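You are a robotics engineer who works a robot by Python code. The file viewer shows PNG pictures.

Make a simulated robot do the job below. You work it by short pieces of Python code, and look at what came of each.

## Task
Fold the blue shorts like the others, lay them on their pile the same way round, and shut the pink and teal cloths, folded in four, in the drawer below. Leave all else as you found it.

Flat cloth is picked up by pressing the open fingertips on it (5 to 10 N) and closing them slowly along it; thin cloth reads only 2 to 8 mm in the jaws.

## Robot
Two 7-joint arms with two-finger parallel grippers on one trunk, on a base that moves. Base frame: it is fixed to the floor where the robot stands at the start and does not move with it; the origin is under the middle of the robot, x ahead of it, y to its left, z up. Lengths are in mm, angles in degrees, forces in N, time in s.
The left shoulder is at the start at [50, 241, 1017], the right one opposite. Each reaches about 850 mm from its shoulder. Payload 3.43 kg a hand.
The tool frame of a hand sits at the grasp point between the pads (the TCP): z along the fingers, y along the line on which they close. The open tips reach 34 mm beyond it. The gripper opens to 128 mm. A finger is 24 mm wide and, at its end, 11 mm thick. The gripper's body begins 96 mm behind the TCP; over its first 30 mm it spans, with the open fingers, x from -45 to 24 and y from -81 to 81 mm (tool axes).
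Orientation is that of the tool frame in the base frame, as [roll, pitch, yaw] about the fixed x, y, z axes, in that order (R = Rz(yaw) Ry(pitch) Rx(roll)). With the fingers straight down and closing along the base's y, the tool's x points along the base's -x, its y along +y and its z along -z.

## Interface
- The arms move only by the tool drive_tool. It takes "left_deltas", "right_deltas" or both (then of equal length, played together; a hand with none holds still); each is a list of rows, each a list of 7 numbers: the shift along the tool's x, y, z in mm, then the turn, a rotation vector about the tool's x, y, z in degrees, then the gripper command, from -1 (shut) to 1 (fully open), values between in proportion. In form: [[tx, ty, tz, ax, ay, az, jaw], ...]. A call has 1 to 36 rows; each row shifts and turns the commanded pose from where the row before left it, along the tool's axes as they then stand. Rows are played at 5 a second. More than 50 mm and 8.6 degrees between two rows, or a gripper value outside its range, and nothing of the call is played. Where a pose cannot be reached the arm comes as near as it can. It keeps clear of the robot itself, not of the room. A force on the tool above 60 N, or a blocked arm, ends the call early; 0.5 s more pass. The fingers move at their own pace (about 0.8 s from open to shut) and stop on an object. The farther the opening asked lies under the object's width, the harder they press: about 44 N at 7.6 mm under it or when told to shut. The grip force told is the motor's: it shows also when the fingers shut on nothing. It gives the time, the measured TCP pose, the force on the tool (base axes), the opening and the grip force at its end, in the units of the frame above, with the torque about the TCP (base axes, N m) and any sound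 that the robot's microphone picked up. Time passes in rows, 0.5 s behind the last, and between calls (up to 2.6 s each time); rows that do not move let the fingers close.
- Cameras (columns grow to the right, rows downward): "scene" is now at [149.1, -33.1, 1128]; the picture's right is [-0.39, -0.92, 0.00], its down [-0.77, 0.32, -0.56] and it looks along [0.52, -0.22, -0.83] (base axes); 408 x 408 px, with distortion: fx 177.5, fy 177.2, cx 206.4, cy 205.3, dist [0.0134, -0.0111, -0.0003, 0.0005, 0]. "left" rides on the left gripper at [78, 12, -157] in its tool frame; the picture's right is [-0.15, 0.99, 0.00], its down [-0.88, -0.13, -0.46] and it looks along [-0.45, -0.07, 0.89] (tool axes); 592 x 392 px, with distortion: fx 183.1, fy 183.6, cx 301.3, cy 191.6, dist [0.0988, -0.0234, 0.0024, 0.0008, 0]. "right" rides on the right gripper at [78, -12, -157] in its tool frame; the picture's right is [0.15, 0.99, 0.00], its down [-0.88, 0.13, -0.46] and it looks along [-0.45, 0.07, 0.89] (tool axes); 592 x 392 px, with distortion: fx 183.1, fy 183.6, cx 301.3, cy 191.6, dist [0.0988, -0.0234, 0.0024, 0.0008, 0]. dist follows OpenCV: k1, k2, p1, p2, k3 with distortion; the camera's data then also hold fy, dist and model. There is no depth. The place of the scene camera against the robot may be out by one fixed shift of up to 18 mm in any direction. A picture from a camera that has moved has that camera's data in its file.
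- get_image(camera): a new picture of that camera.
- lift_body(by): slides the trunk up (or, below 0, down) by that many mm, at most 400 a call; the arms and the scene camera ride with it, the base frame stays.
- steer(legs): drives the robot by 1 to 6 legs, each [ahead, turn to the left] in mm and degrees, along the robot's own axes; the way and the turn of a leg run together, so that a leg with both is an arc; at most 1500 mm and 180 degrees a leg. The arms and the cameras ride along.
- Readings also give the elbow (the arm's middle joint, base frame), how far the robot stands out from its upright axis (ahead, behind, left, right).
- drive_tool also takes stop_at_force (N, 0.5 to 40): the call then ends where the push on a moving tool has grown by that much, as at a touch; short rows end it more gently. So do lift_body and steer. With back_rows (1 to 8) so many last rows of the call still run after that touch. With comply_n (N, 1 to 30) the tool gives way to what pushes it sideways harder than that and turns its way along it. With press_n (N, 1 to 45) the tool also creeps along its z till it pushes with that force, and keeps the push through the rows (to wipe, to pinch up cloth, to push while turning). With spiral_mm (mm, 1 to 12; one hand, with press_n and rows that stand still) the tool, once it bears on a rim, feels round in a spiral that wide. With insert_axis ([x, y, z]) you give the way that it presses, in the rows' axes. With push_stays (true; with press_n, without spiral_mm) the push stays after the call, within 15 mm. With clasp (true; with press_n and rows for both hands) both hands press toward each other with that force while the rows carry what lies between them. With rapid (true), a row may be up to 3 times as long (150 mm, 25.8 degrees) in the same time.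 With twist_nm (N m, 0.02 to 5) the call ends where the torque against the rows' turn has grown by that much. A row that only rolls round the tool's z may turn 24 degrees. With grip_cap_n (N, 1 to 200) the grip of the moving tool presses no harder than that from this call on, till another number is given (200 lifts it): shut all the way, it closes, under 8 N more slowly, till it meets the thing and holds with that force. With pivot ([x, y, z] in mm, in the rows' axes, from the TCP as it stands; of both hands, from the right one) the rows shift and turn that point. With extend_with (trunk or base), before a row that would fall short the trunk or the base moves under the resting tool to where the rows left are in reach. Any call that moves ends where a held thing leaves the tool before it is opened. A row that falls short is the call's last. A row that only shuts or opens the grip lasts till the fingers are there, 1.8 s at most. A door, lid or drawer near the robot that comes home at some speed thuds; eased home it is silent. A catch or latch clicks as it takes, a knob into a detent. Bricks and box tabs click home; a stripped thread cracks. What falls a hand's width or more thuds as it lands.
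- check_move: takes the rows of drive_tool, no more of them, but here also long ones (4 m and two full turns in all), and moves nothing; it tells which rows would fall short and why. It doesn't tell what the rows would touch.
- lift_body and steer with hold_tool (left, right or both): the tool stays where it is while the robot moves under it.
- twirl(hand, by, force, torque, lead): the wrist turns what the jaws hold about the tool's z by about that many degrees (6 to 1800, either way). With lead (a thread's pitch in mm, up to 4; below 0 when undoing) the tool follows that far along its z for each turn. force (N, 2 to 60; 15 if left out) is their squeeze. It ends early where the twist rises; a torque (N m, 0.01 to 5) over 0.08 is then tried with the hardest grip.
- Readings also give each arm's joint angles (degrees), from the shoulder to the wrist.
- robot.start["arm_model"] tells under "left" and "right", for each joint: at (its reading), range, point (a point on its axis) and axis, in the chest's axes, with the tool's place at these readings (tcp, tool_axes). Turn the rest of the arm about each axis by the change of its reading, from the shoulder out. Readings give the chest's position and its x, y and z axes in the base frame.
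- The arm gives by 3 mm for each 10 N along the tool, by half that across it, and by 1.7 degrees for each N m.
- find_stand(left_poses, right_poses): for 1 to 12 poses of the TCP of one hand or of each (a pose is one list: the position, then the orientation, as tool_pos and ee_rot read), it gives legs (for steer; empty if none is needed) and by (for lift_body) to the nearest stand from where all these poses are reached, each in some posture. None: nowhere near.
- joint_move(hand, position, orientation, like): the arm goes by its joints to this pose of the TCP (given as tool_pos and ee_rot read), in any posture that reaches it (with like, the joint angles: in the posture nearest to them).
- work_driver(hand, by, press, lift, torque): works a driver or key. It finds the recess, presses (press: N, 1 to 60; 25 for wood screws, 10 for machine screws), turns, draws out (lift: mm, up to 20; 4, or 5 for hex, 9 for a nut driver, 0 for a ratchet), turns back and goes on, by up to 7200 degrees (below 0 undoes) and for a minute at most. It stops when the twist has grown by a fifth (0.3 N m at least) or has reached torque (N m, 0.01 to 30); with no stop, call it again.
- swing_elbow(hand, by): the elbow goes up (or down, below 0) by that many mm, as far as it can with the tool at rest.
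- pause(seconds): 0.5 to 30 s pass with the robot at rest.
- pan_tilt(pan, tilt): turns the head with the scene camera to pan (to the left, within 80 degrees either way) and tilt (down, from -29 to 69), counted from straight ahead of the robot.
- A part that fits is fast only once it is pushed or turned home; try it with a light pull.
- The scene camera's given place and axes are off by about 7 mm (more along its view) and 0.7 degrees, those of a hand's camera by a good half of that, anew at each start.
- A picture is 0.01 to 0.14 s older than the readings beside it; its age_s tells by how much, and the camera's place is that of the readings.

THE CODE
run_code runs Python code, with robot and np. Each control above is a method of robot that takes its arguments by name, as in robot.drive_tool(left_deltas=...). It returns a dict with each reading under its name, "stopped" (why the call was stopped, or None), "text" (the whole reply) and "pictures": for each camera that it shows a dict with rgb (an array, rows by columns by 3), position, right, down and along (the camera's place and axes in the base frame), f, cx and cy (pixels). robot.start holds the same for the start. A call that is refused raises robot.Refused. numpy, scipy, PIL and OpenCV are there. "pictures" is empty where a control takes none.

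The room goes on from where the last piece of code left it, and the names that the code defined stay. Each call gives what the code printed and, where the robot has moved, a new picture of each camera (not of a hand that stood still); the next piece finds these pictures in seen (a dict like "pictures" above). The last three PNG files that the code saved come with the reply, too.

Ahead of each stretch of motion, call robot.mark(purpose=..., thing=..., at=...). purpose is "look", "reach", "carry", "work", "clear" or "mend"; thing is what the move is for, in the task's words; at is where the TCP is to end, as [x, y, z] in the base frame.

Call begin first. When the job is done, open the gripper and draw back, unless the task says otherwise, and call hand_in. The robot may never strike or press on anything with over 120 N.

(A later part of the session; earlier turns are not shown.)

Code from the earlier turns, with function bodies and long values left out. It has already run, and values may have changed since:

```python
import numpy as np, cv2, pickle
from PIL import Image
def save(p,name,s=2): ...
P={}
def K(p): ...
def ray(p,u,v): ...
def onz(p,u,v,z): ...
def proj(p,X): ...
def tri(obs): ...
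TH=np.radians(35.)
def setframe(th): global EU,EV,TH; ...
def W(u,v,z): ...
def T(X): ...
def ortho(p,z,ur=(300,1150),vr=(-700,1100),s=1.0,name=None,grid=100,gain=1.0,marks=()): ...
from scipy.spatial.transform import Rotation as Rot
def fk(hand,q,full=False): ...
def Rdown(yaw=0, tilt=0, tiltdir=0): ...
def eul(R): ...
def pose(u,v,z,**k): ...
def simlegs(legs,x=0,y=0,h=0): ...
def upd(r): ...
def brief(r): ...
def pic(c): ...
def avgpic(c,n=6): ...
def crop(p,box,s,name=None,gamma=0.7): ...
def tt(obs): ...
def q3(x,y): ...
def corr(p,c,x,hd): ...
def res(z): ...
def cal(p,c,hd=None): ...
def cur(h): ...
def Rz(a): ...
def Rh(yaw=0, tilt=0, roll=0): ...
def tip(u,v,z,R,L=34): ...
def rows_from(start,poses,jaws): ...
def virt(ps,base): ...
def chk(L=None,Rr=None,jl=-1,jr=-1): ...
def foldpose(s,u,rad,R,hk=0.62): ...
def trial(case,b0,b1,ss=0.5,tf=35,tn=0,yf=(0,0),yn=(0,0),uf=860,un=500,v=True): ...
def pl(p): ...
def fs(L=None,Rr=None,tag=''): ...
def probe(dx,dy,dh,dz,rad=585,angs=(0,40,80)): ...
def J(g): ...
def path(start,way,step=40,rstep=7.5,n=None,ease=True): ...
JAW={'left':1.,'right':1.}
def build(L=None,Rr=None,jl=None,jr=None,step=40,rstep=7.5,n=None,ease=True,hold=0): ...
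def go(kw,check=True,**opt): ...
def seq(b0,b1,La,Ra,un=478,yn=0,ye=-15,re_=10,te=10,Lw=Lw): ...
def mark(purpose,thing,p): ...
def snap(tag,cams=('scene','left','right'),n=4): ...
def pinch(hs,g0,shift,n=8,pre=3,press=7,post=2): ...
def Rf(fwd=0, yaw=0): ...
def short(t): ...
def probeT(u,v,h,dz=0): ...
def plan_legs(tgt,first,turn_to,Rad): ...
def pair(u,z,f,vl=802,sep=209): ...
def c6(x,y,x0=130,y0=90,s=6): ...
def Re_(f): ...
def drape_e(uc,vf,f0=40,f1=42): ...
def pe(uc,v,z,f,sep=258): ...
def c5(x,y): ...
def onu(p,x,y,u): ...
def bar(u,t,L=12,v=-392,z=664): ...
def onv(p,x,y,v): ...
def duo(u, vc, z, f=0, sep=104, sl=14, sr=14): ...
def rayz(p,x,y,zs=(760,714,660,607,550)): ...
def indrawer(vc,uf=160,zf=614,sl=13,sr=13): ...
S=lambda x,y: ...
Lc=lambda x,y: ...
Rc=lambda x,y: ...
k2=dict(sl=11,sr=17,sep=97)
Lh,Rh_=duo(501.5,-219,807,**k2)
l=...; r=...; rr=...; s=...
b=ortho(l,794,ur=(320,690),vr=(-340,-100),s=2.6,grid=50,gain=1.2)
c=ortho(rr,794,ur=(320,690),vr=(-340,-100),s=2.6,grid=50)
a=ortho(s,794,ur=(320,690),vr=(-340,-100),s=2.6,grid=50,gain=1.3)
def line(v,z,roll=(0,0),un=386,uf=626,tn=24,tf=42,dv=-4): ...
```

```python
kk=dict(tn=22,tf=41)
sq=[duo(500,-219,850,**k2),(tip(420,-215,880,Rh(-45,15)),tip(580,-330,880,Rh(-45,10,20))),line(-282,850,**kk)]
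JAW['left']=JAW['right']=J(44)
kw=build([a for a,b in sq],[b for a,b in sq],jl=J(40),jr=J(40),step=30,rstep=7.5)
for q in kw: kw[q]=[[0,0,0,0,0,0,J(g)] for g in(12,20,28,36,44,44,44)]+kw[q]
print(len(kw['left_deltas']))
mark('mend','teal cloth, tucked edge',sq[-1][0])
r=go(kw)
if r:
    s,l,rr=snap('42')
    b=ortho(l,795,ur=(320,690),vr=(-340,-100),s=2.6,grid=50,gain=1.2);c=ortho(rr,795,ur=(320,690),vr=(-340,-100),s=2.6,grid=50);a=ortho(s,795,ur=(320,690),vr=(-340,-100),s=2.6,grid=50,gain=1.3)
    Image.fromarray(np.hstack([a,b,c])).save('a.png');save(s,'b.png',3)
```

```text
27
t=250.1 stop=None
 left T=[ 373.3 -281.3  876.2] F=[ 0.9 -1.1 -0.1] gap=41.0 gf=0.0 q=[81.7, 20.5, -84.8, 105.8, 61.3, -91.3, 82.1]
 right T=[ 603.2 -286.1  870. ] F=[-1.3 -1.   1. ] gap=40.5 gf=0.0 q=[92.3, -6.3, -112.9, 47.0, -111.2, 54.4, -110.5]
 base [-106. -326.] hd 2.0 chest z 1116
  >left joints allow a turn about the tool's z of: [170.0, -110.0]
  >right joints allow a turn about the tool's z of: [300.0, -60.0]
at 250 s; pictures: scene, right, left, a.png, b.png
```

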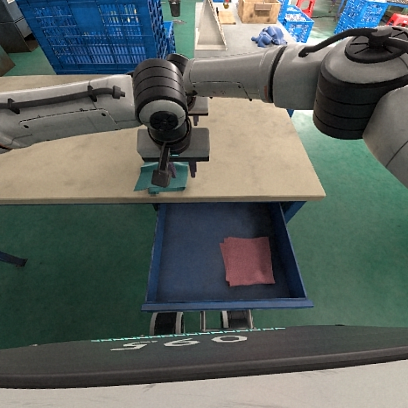

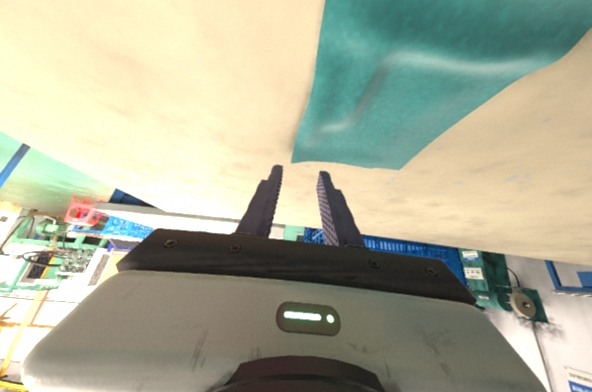

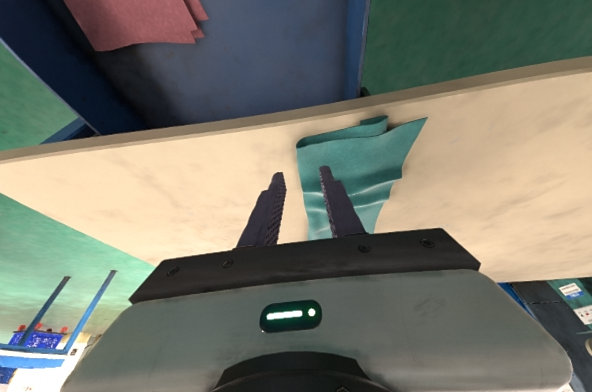

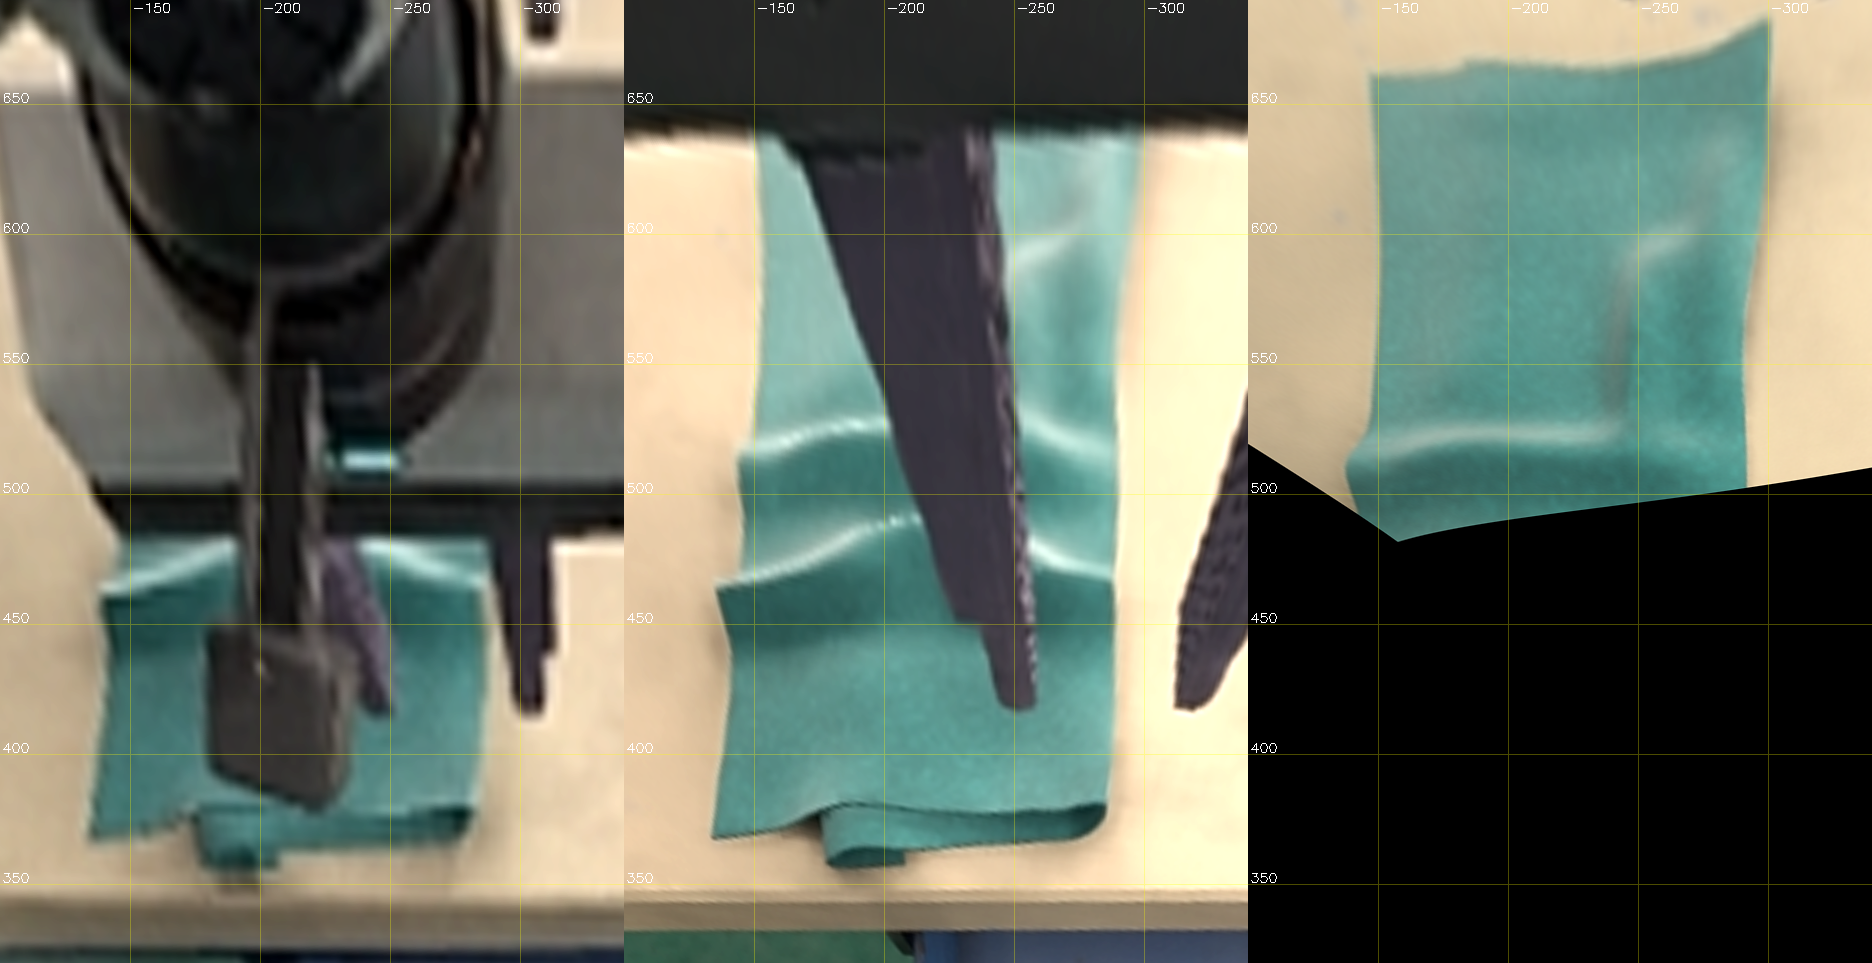

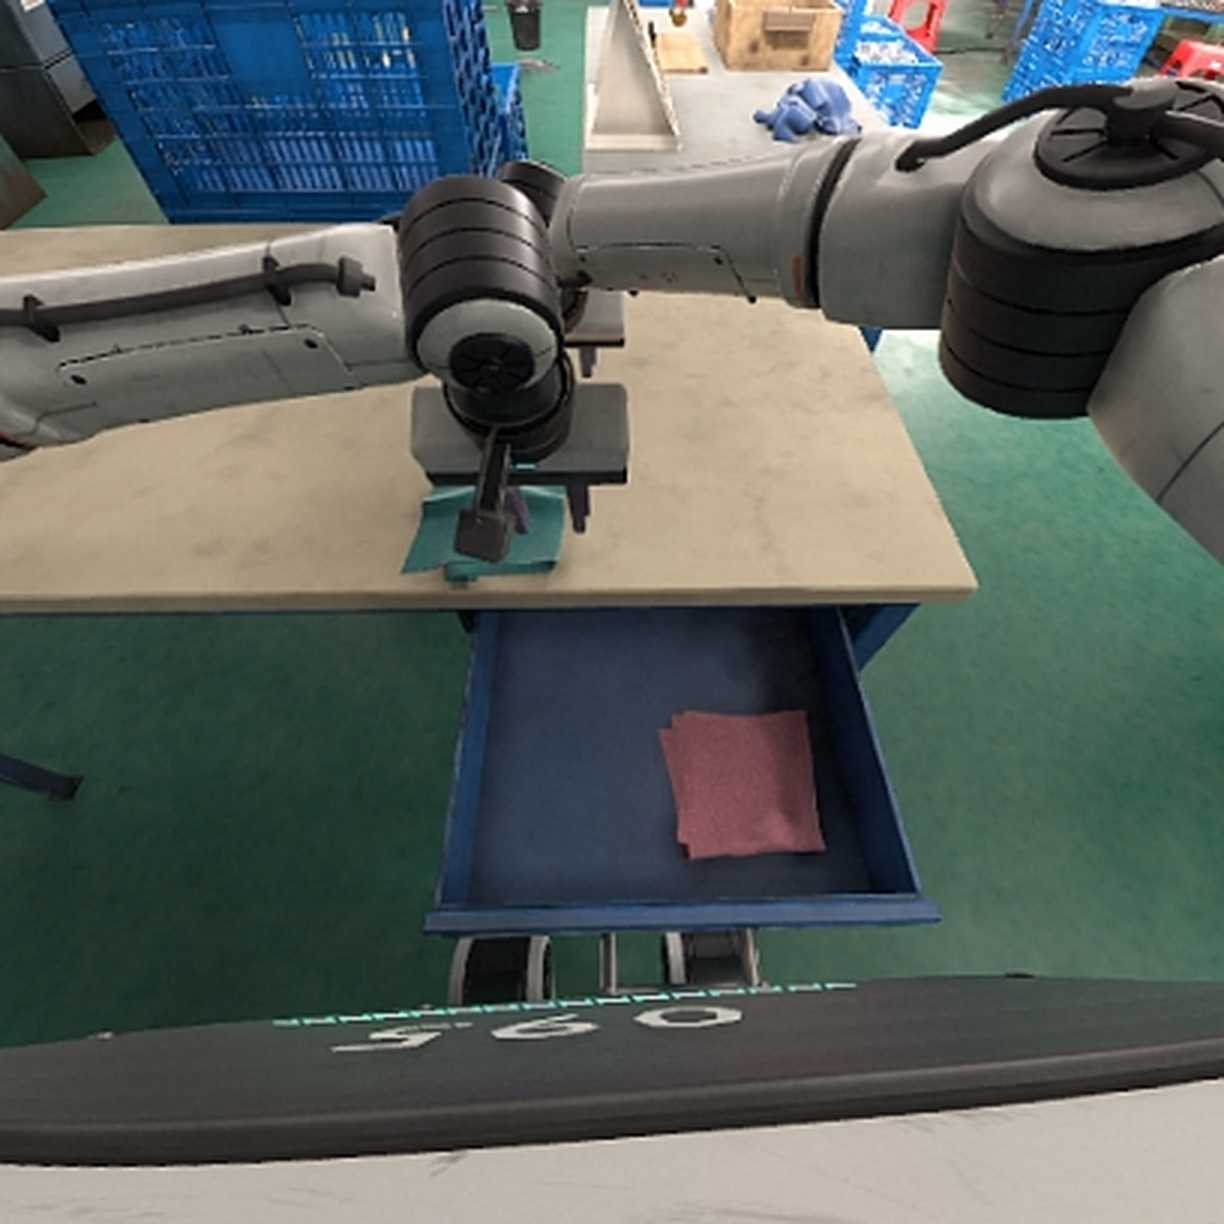

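```python
Ln=line(-280,809,(1.5,1.5),un=394,**kk)[0];Rf_=line(-292,811,(1.5,1.5),uf=636,dv=0,**kk)[1]
mark('mend','teal cloth, tucked edge',Ln)
r=go(build([Ln],[Rf_],step=25))
if r:
    r=pinch(['left','right'],{'left':40,'right':40},{'left':17,'right':17},pre=3,n=8,press=7,post=3)
    s,l,rr=snap('43')
    Image.fromarray(np.hstack([crop(l,(240,90,440,230),4),crop(rr,(240,70,440,210),4)])).save('b.png')
```

```text
t=251.1 stop=None
 left T=[ 381.1 -281.2  840.6] F=[-2.8 -1.3 -0.1] gap=41.0 gf=0.1 q=[78.6, 19.4, -87.6, 102.6, 57.5, -88.7, 80.6]
 right T=[ 613.5 -292.1  836.4] F=[-3.7  0.3  2.3] gap=40.5 gf=0.1 q=[88.0, -6.9, -113.8, 42.4, -112.7, 49.6, -110.4]
 base [-106. -326.] hd 2.0 chest z 1116
  >left joints allow a turn about the tool's z of: [170.0, -120.0]
  >right joints allow a turn about the tool's z of: [300.0, -60.0]
t=254.0 stop=None
 left T=[ 384.2 -265.7  837.8] F=[-0.8 -3.9  7.1] gap=4.9 gf=7.0 q=[78.0, 22.3, -87.5, 103.9, 56.9, -87.4, 79.1]
 right T=[ 618.1 -275.6  835.5] F=[-1.5 -1.8  7.7] gap=2.2 gf=44.3 q=[85.9, -11.7, -113.3, 34.4, -111.9, 48.8, -113.2]
 base [-106. -326.] hd 2.0 chest z 1116
  >left joints allow a turn about the tool's z of: [170.0, -120.0]
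  >right joints allow a turn about the tool's z of: [300.0, -60.0]
at 254 s; pictures: scene, right, left, b.png
```

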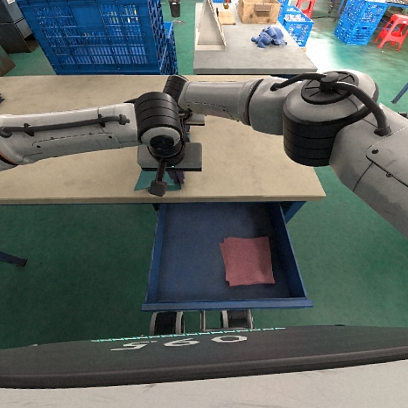

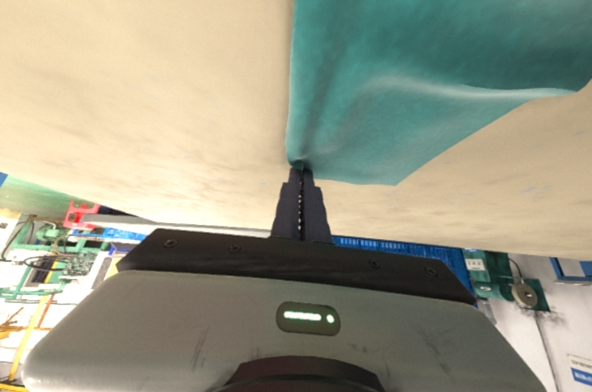

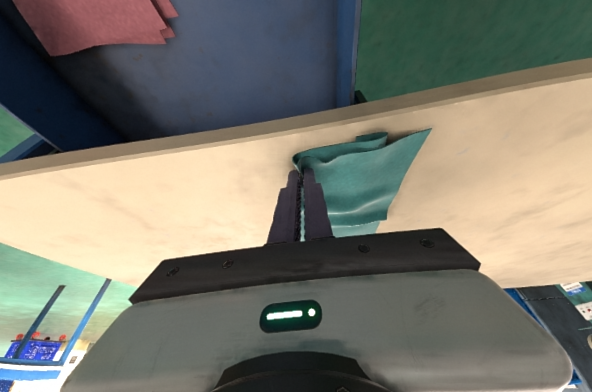

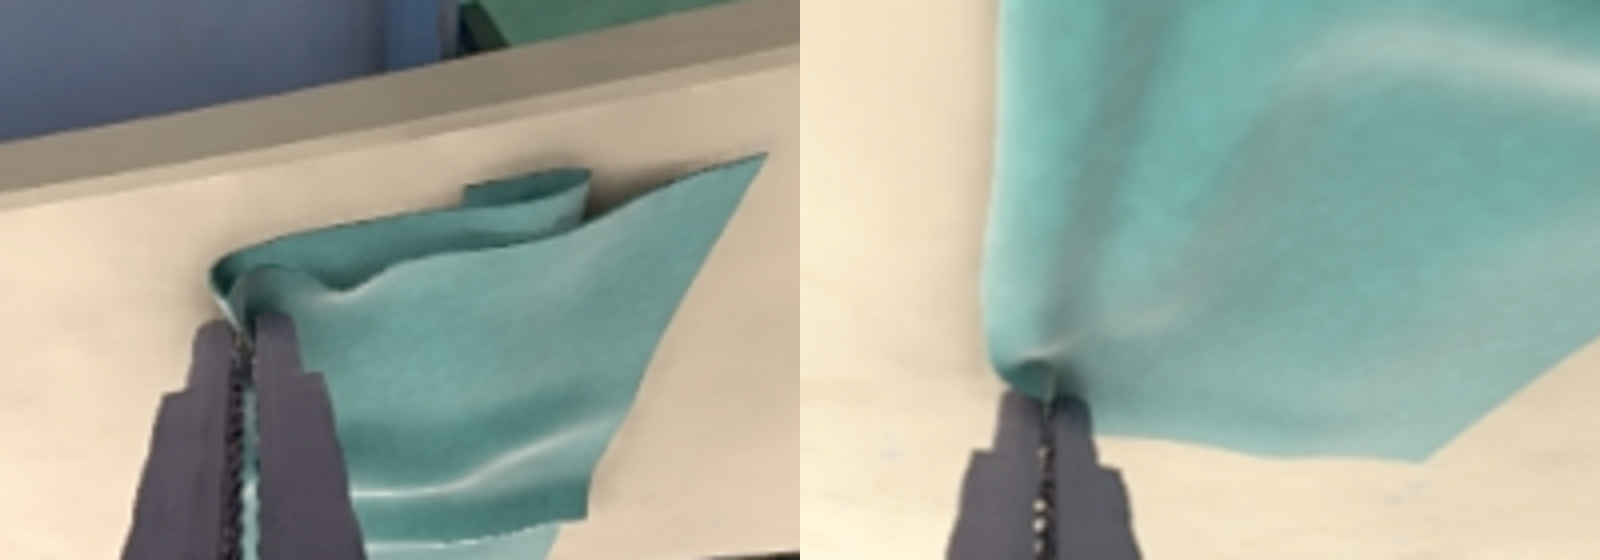

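```python
ks=dict(tn=22,tf=46,un=386,uf=635,dv=0)
sq=[line(-256,860,(3,3),tn=22,tf=42,un=394,uf=639,dv=-8),line(-215,935,(10,12),**ks),line(-150,962,(20,25),**ks)]
kw=build([a for a,b in sq],[b for a,b in sq],step=24,hold=2)
for q in kw: kw[q]=[[0,0,0,0,0,0,-1]]*2+kw[q]
mark('mend','teal cloth, tucked edge',sq[-1][0])
r=go(kw)
if r:
    s,l,rr=snap('44');crop(s,(60,70,240,230),6,'a.png')
    Image.fromarray(np.hstack([crop(l,(180,20,440,260),3),crop(rr,(180,0,440,240),3)])).save('b.png')
```

```text
t=257.4 stop=None
 left T=[ 373.2 -160.   988.3] F=[-1.  -3.6  0.7] gap=1.9 gf=44.4 q=[108.2, 28.1, -96.5, 108.8, 79.6, -101.3, 72.0]
 right T=[ 611.5 -159.2  979.8] F=[-2.9 -1.2  0. ] gap=2.2 gf=43.9 q=[95.3, -17.2, -101.7, 32.3, -107.0, 44.8, -105.2]
 base [-106. -326.] hd 2.0 chest z 1117
  >left joints allow a turn about the tool's z of: [170.0, -100.0]
  >right joints allow a turn about the tool's z of: [280.0, -60.0]
at 258 s; pictures: scene, right, left, a.png, b.png
```

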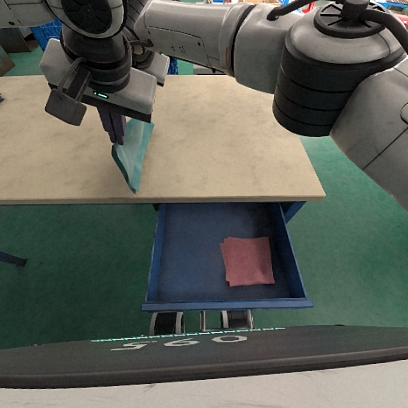

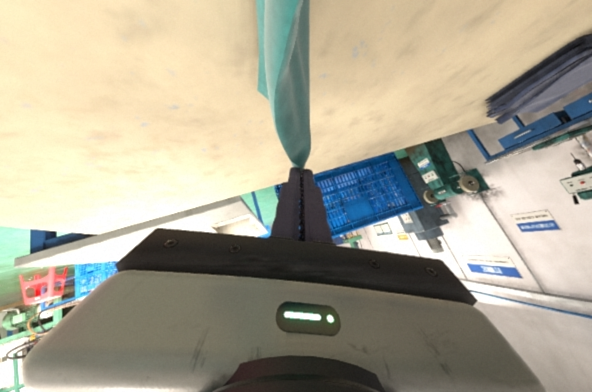

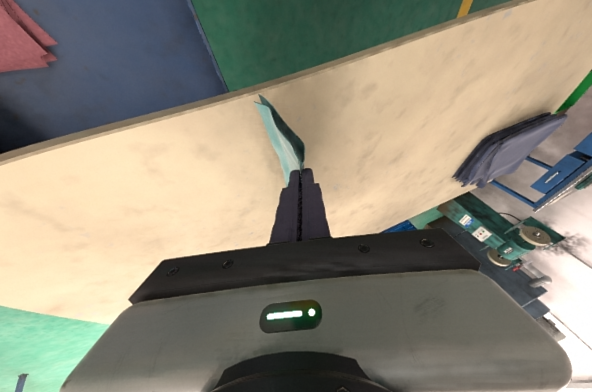

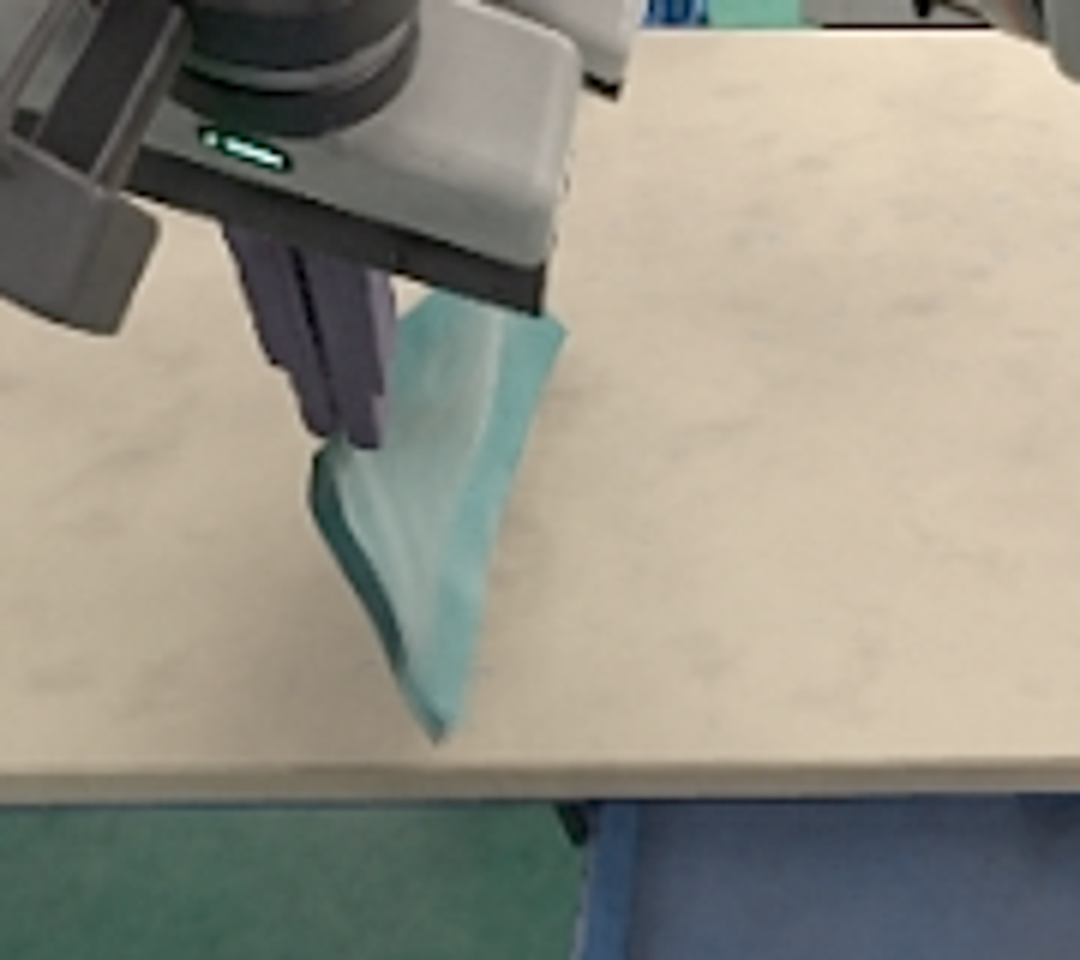

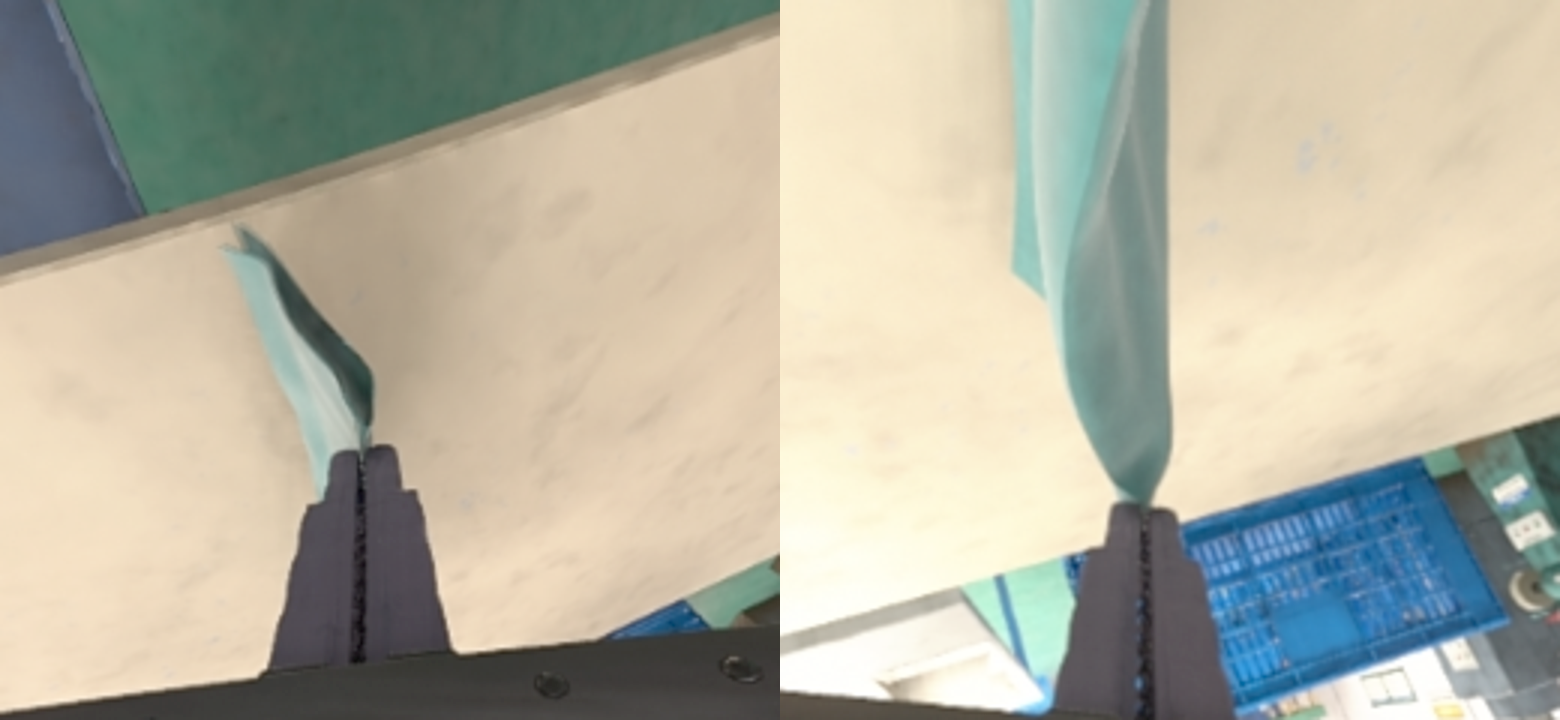

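```python
S=lambda x,y:c6(x,y,60,70,6);Lc=lambda x,y:c6(x,y,180,20,3);Rc=lambda x,y:c6(x-780,y,180,0,3)
print('near corner(+v half)',tt([(s,*S(437,743)),(l,*Lc(238,226))]))
print('near corner(-v half)',tt([(s,*S(457,722)),(l,*Lc(222,247))]))
print('far corner',tt([(s,*S(567,331)),(rr,*Rc(1013,272))]))
ks=dict(tn=22,tf=46,un=382,uf=631,dv=0)
d1=[line(-330,968,(0,0),**ks),line(-545,958,(-20,-20),**ks)]
d2=[line(-505,938,(-20,-20),**ks),line(-455,918,(-20,-20),**ks),line(-375,866,(-20,-18),**ks),line(-300,819,(-18,-15),**ks)]
d3=[line(-272,820,(-12,-8),**ks),line(-280,880,(-5,0),**ks)]
ww=d1+d2+d3
print(short(chk(path(cur('left'),[a for a,b in ww],n=36,ease=False),path(cur('right'),[b for a,b in ww],n=36,ease=False))['text']))
```

```text
near corner(+v half) (array([ 342.1, -146.2,  818.1]), [[0.7, -0.5], [0.8, -1.6]])
near corner(-v half) (array([ 344.1, -158.1,  830.4]), [[0.6, -0.5], [0.6, -1.4]])
far corner (array([ 661.2, -159.9,  808.9]), [[0.5, -0.4], [1.1, -1.4]])
[('left', '17 ', 'the arm would meet the other arm', '7.0')]
at 259 s; pictures: scene
```

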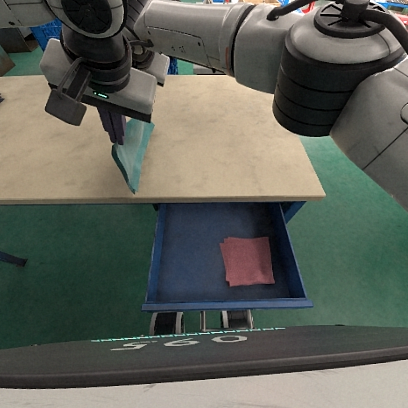

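```python
for tn,tf0,rn,v0 in[(26,42,-26,-540),(28,42,-20,-540),(24,44,-28,-520),(28,46,-25,-520)]:
    ks=dict(tn=tn,tf=tf0,un=392,uf=639,dv=0);ke=dict(tn=tn,tf=48,un=392,uf=639,dv=0)
    d1=[line(-330,978,(0,0),**ks),line(v0,966,(rn,-20),**ks)]
    d2=[line(v0+40,944,(rn,-20),**ks),line(v0+92,920,(rn,-20),**ks),line(v0+170,868,(-22,-18),**ke),line(v0+243,819,(-18,-15),**ke)]
    d3=[line(v0+270,820,(-12,-6),**ke),line(v0+255,880,(-5,0),**ke)]
    ww=d1+d2+d3
    t=chk(path(cur('left'),[a for a,b in ww],n=36,ease=False),path(cur('right'),[b for a,b in ww],n=36,ease=False))['text'];print(tn,tf0,rn,v0,short(t))
```

```text
26 42 -26 -540 every row is in reach
28 42 -20 -540 every row is in reach
24 44 -28 -520 [('right', '30, 31 ', "the arm would meet the robot's body", '4.0')]
28 46 -25 -520 [('right', '30, 31 ', "the arm would meet the robot's body", '4.0')]
at 259 s; pictures: scene
```

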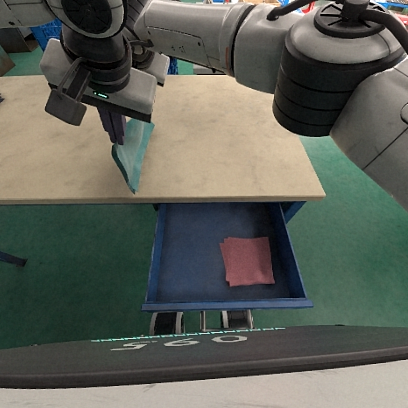

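```python
tn,tf0,rn,v0=26,42,-26,-540
ks=dict(tn=tn,tf=tf0,un=392,uf=639,dv=0);ke=dict(tn=tn,tf=48,un=392,uf=639,dv=0)
d1=[line(-330,978,(0,0),**ks),line(v0,968,(rn,-20),**ks)]
d2=[line(v0+40,944,(rn,-20),**ks),line(v0+92,920,(rn,-20),**ks),line(v0+170,868,(-22,-18),**ke),line(v0+243,819,(-18,-15),**ke)]
mark('mend','teal cloth, first fold',d2[-1][0])
r=go(build([a for a,b in d1],[b for a,b in d1],step=30,hold=2))
if r:
    s,l,rr=snap('45');crop(s,(170,70,350,230),6,'a.png')
    Image.fromarray(np.hstack([crop(l,(180,20,440,260),3),crop(rr,(180,0,440,240),3)])).save('b.png')
```

```text
t=262.4 stop=None
 left T=[ 376.4 -526.8  995.6] F=[ 0.5 -0.5 -2.2] gap=1.9 gf=43.8 q=[96.3, -7.5, -83.9, 81.1, 69.4, -71.0, 96.6]
 right T=[ 615.9 -531.6  991.2] F=[-1.7 -1.5  1. ] gap=2.2 gf=44.0 q=[109.5, 23.4, -116.3, 72.3, -113.1, 64.6, -127.9]
 base [-106. -326.] hd 2.0 chest z 1117
  >left joints allow a turn about the tool's z of: [210.0, -90.0]
  >right joints allow a turn about the tool's z of: [240.0, -40.0]
at 263 s; pictures: scene, right, left, a.png, b.png
```

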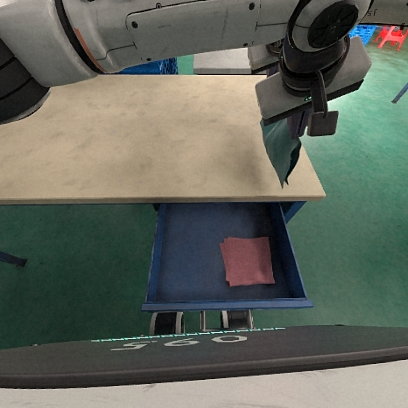

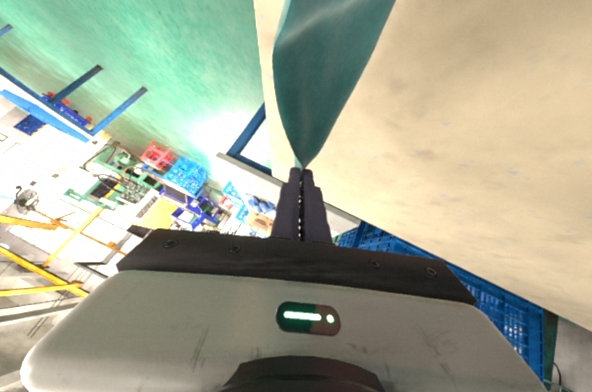

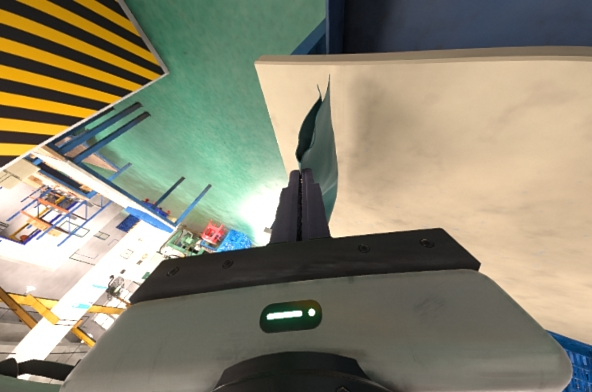

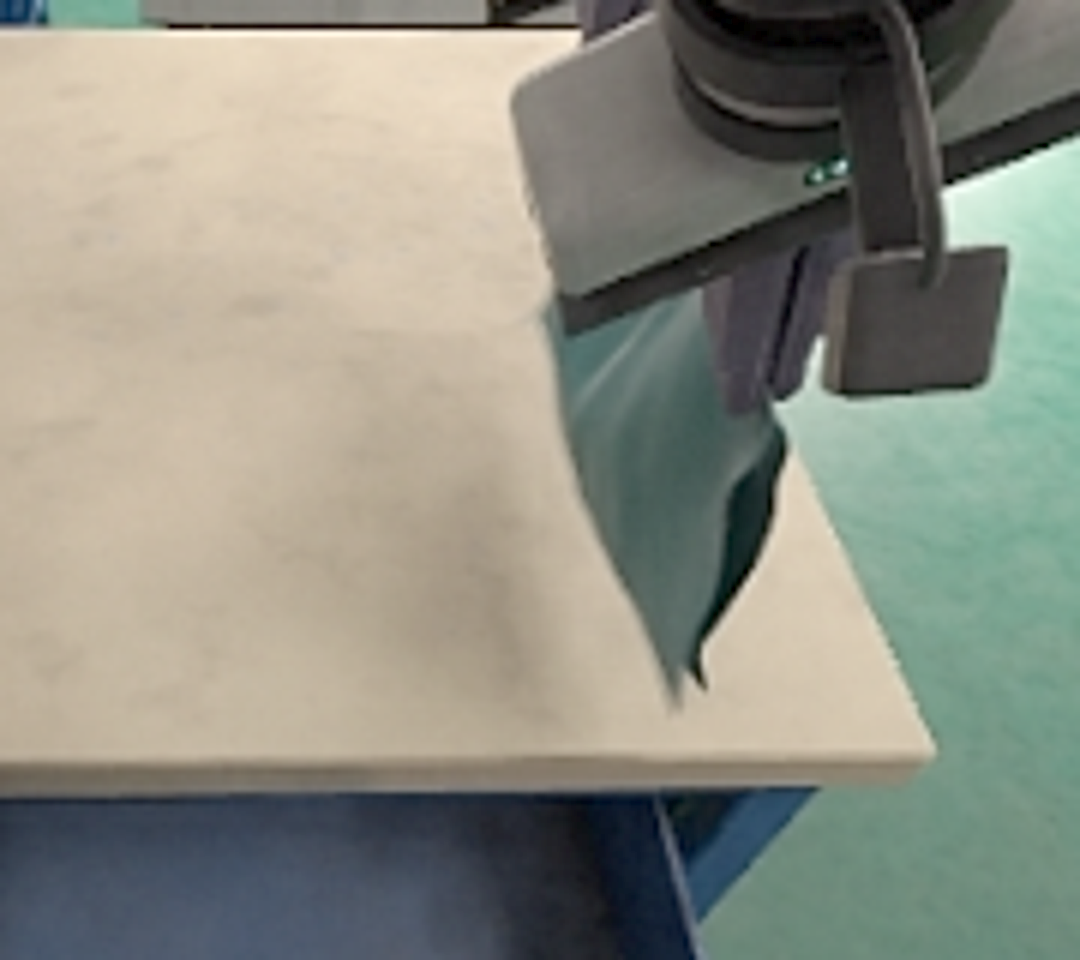

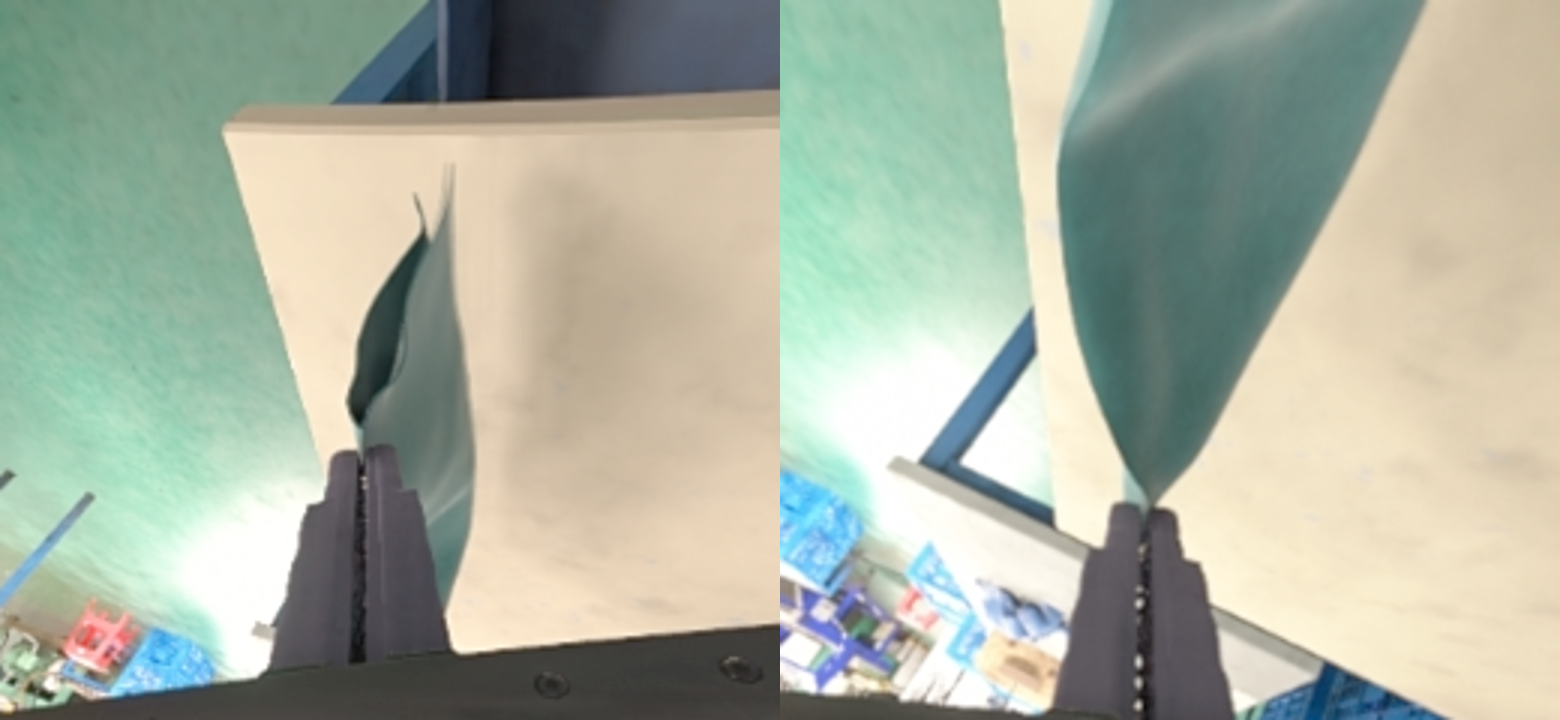

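```python
r=go(build([a for a,b in d2],[b for a,b in d2],step=17))
if r:
    s,l,rr=snap('46');crop(s,(150,90,310,220),7,'a.png')
    Image.fromarray(np.hstack([crop(l,(140,60,360,260),4),crop(rr,(120,0,340,200),4)])).save('b.png')
```

```text
t=268.4 stop=None
 left T=[ 377.9 -287.   848.6] F=[ 0.3 -1.5 -0.4] gap=1.9 gf=44.2 q=[85.7, 31.7, -97.8, 113.3, 56.5, -62.5, 92.8]
 right T=[ 613.1 -291.5  840.6] F=[-1.8  0.2  1.6] gap=2.2 gf=43.8 q=[85.7, -15.4, -118.4, 35.8, -123.5, 57.9, -111.4]
 base [-106. -326.] hd 2.0 chest z 1116
  >left joints allow a turn about the tool's z of: [90.0, -20.0]
  >right joints allow a turn about the tool's z of: [290.0, -60.0]
at 268 s; pictures: scene, right, left, a.png, b.png
```

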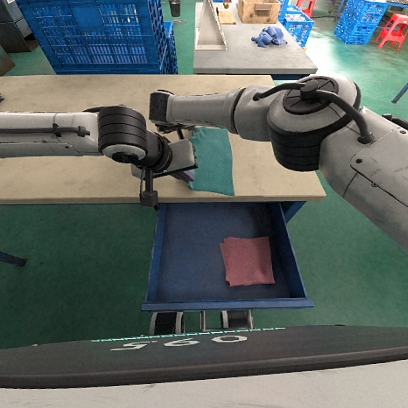

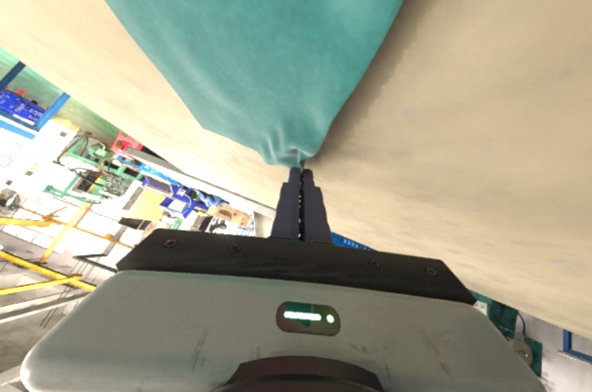

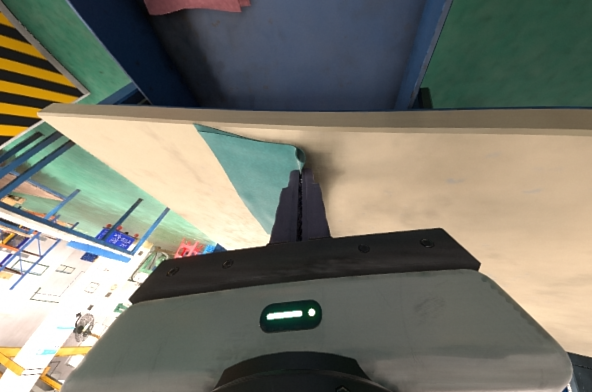

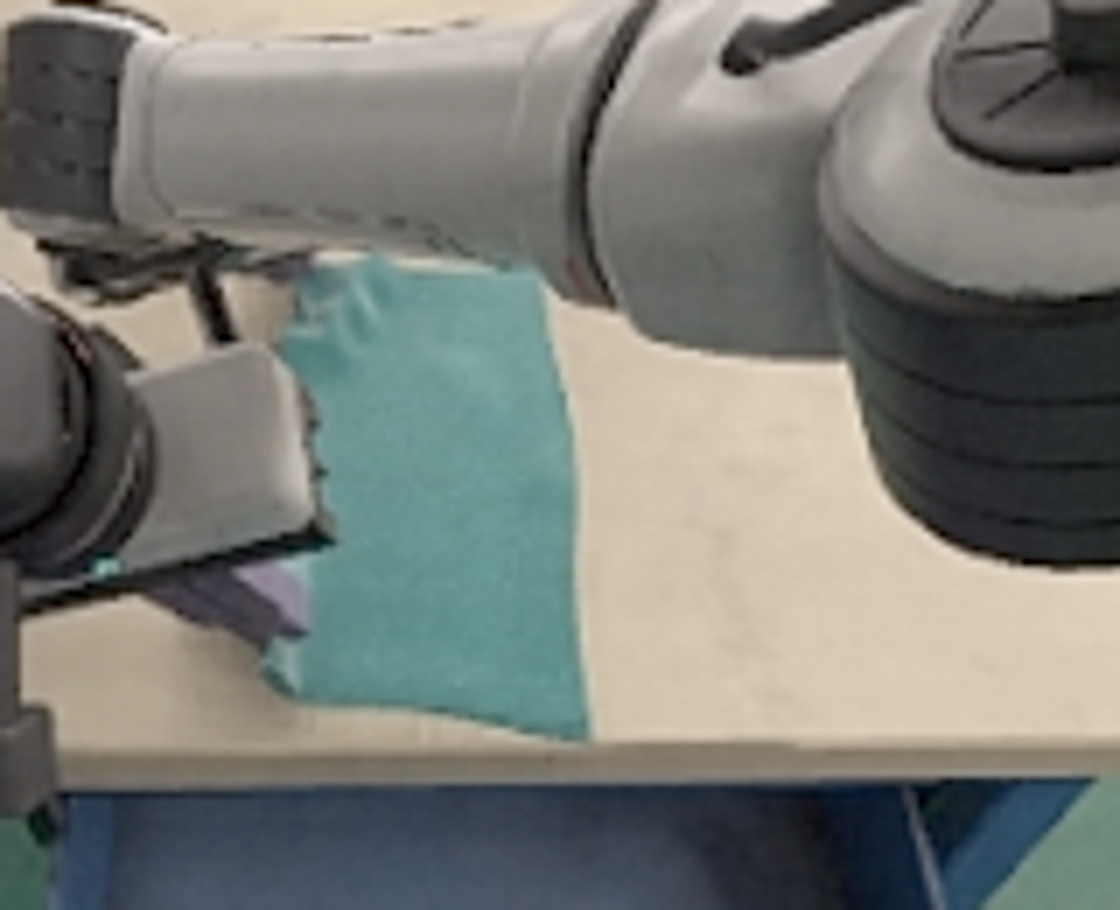

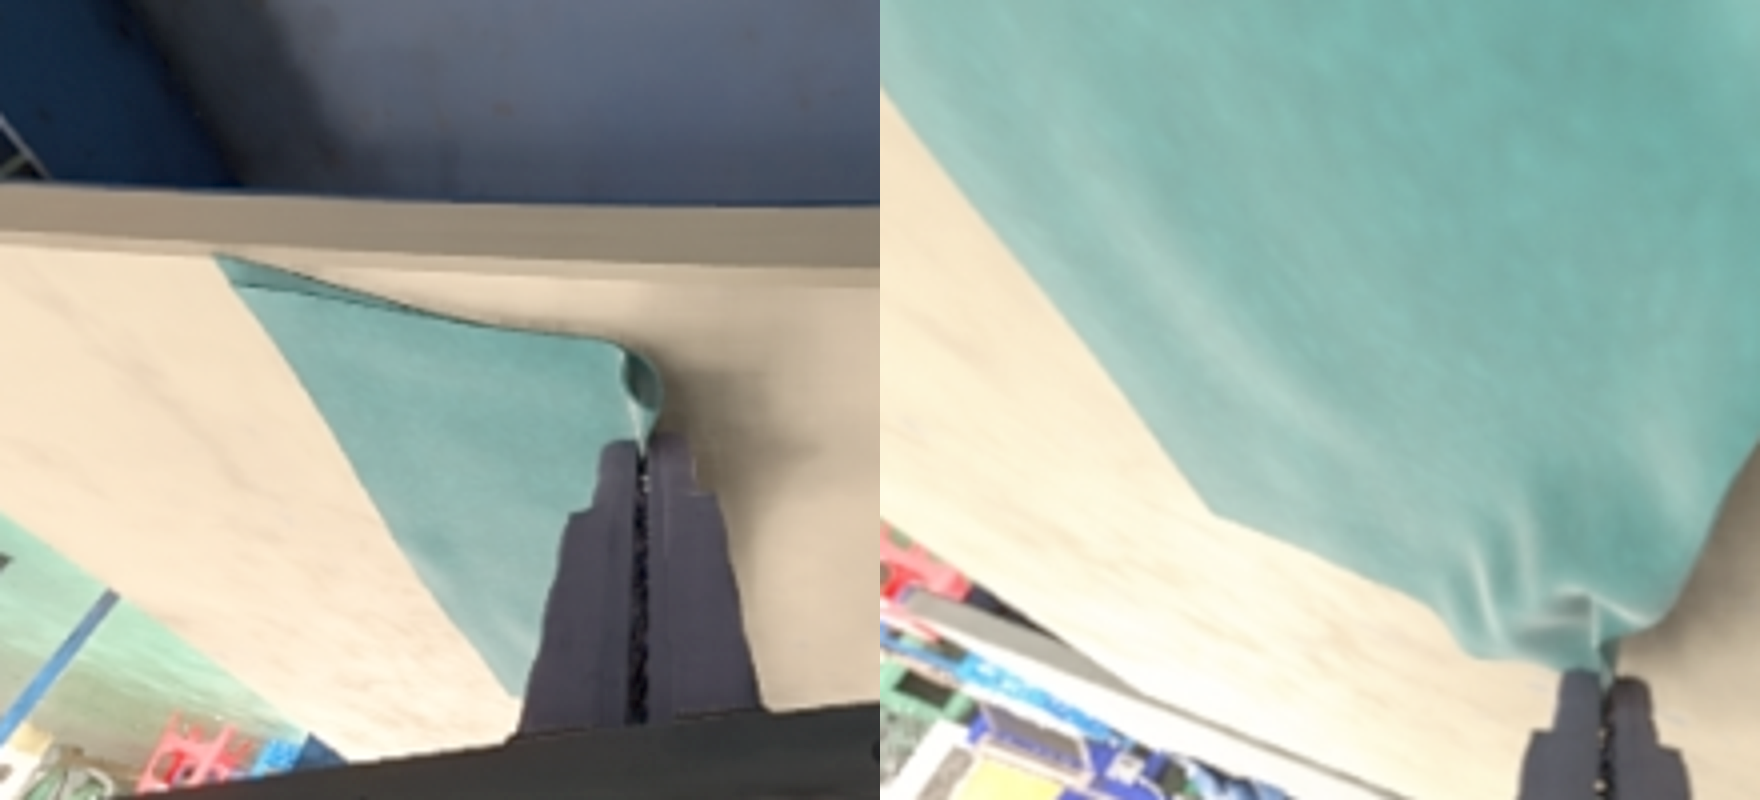

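```python
JAW['left']=JAW['right']=J(14)
k=dict(sl=14,sr=13,sep=104)
sq=[line(v0+270,820,(-12,-6),**ke),line(v0+255,875,(-5,0),**ke),(tip(430,-280,890,Rh(-45,15)),tip(580,-400,890,Rh(-45,10,20))),duo(508,-365,848,**k)]
kw=build([a for a,b in sq],[b for a,b in sq],jl=[J(14),J(14),J(40),J(48),J(48)],jr=[J(14),J(14),J(40),J(48),J(48)],step=28,rstep=7.5)
for q in kw: kw[q]=[[0,0,0,0,0,0,J(14)]]*3+kw[q]
print(len(kw['left_deltas']))
mark('reach','teal cloth',sq[-1][0])
r=go(kw)
if r:
    s,l,rr=snap('47')
    b=ortho(l,794,ur=(320,700),vr=(-480,-240),s=2.6,grid=50,gain=1.2);c=ortho(rr,794,ur=(320,700),vr=(-480,-240),s=2.6,grid=50);a=ortho(s,794,ur=(320,700),vr=(-480,-240),s=2.6,grid=50,gain=1.3)
    Image.fromarray(np.hstack([a,b,c])).save('a.png')
    Image.fromarray(np.vstack([crop(l,(140,90,460,250),4),crop(rr,(140,30,460,230),4)])).save('b.png')
```

```text
26
t=274.5 stop=None
 left T=[ 507.6 -305.   880.1] F=[-0.3 -0.5 -0.8] gap=49.0 gf=0.1 q=[88.2, -0.1, -87.2, 35.8, 98.3, -82.3, -56.4]
 right T=[ 508.5 -424.1  880.5] F=[-1.6 -0.5  0. ] gap=49.0 gf=0.0 q=[89.7, 18.8, -91.1, 53.5, -79.2, 81.1, -54.5]
 base [-106. -326.] hd 2.0 chest z 1118
  >left joints allow a turn about the tool's z of: [110.0, -230.0]
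  >right joints allow a turn about the tool's z of: [230.0, -110.0]
at 275 s; pictures: scene, right, left, a.png, b.png
```

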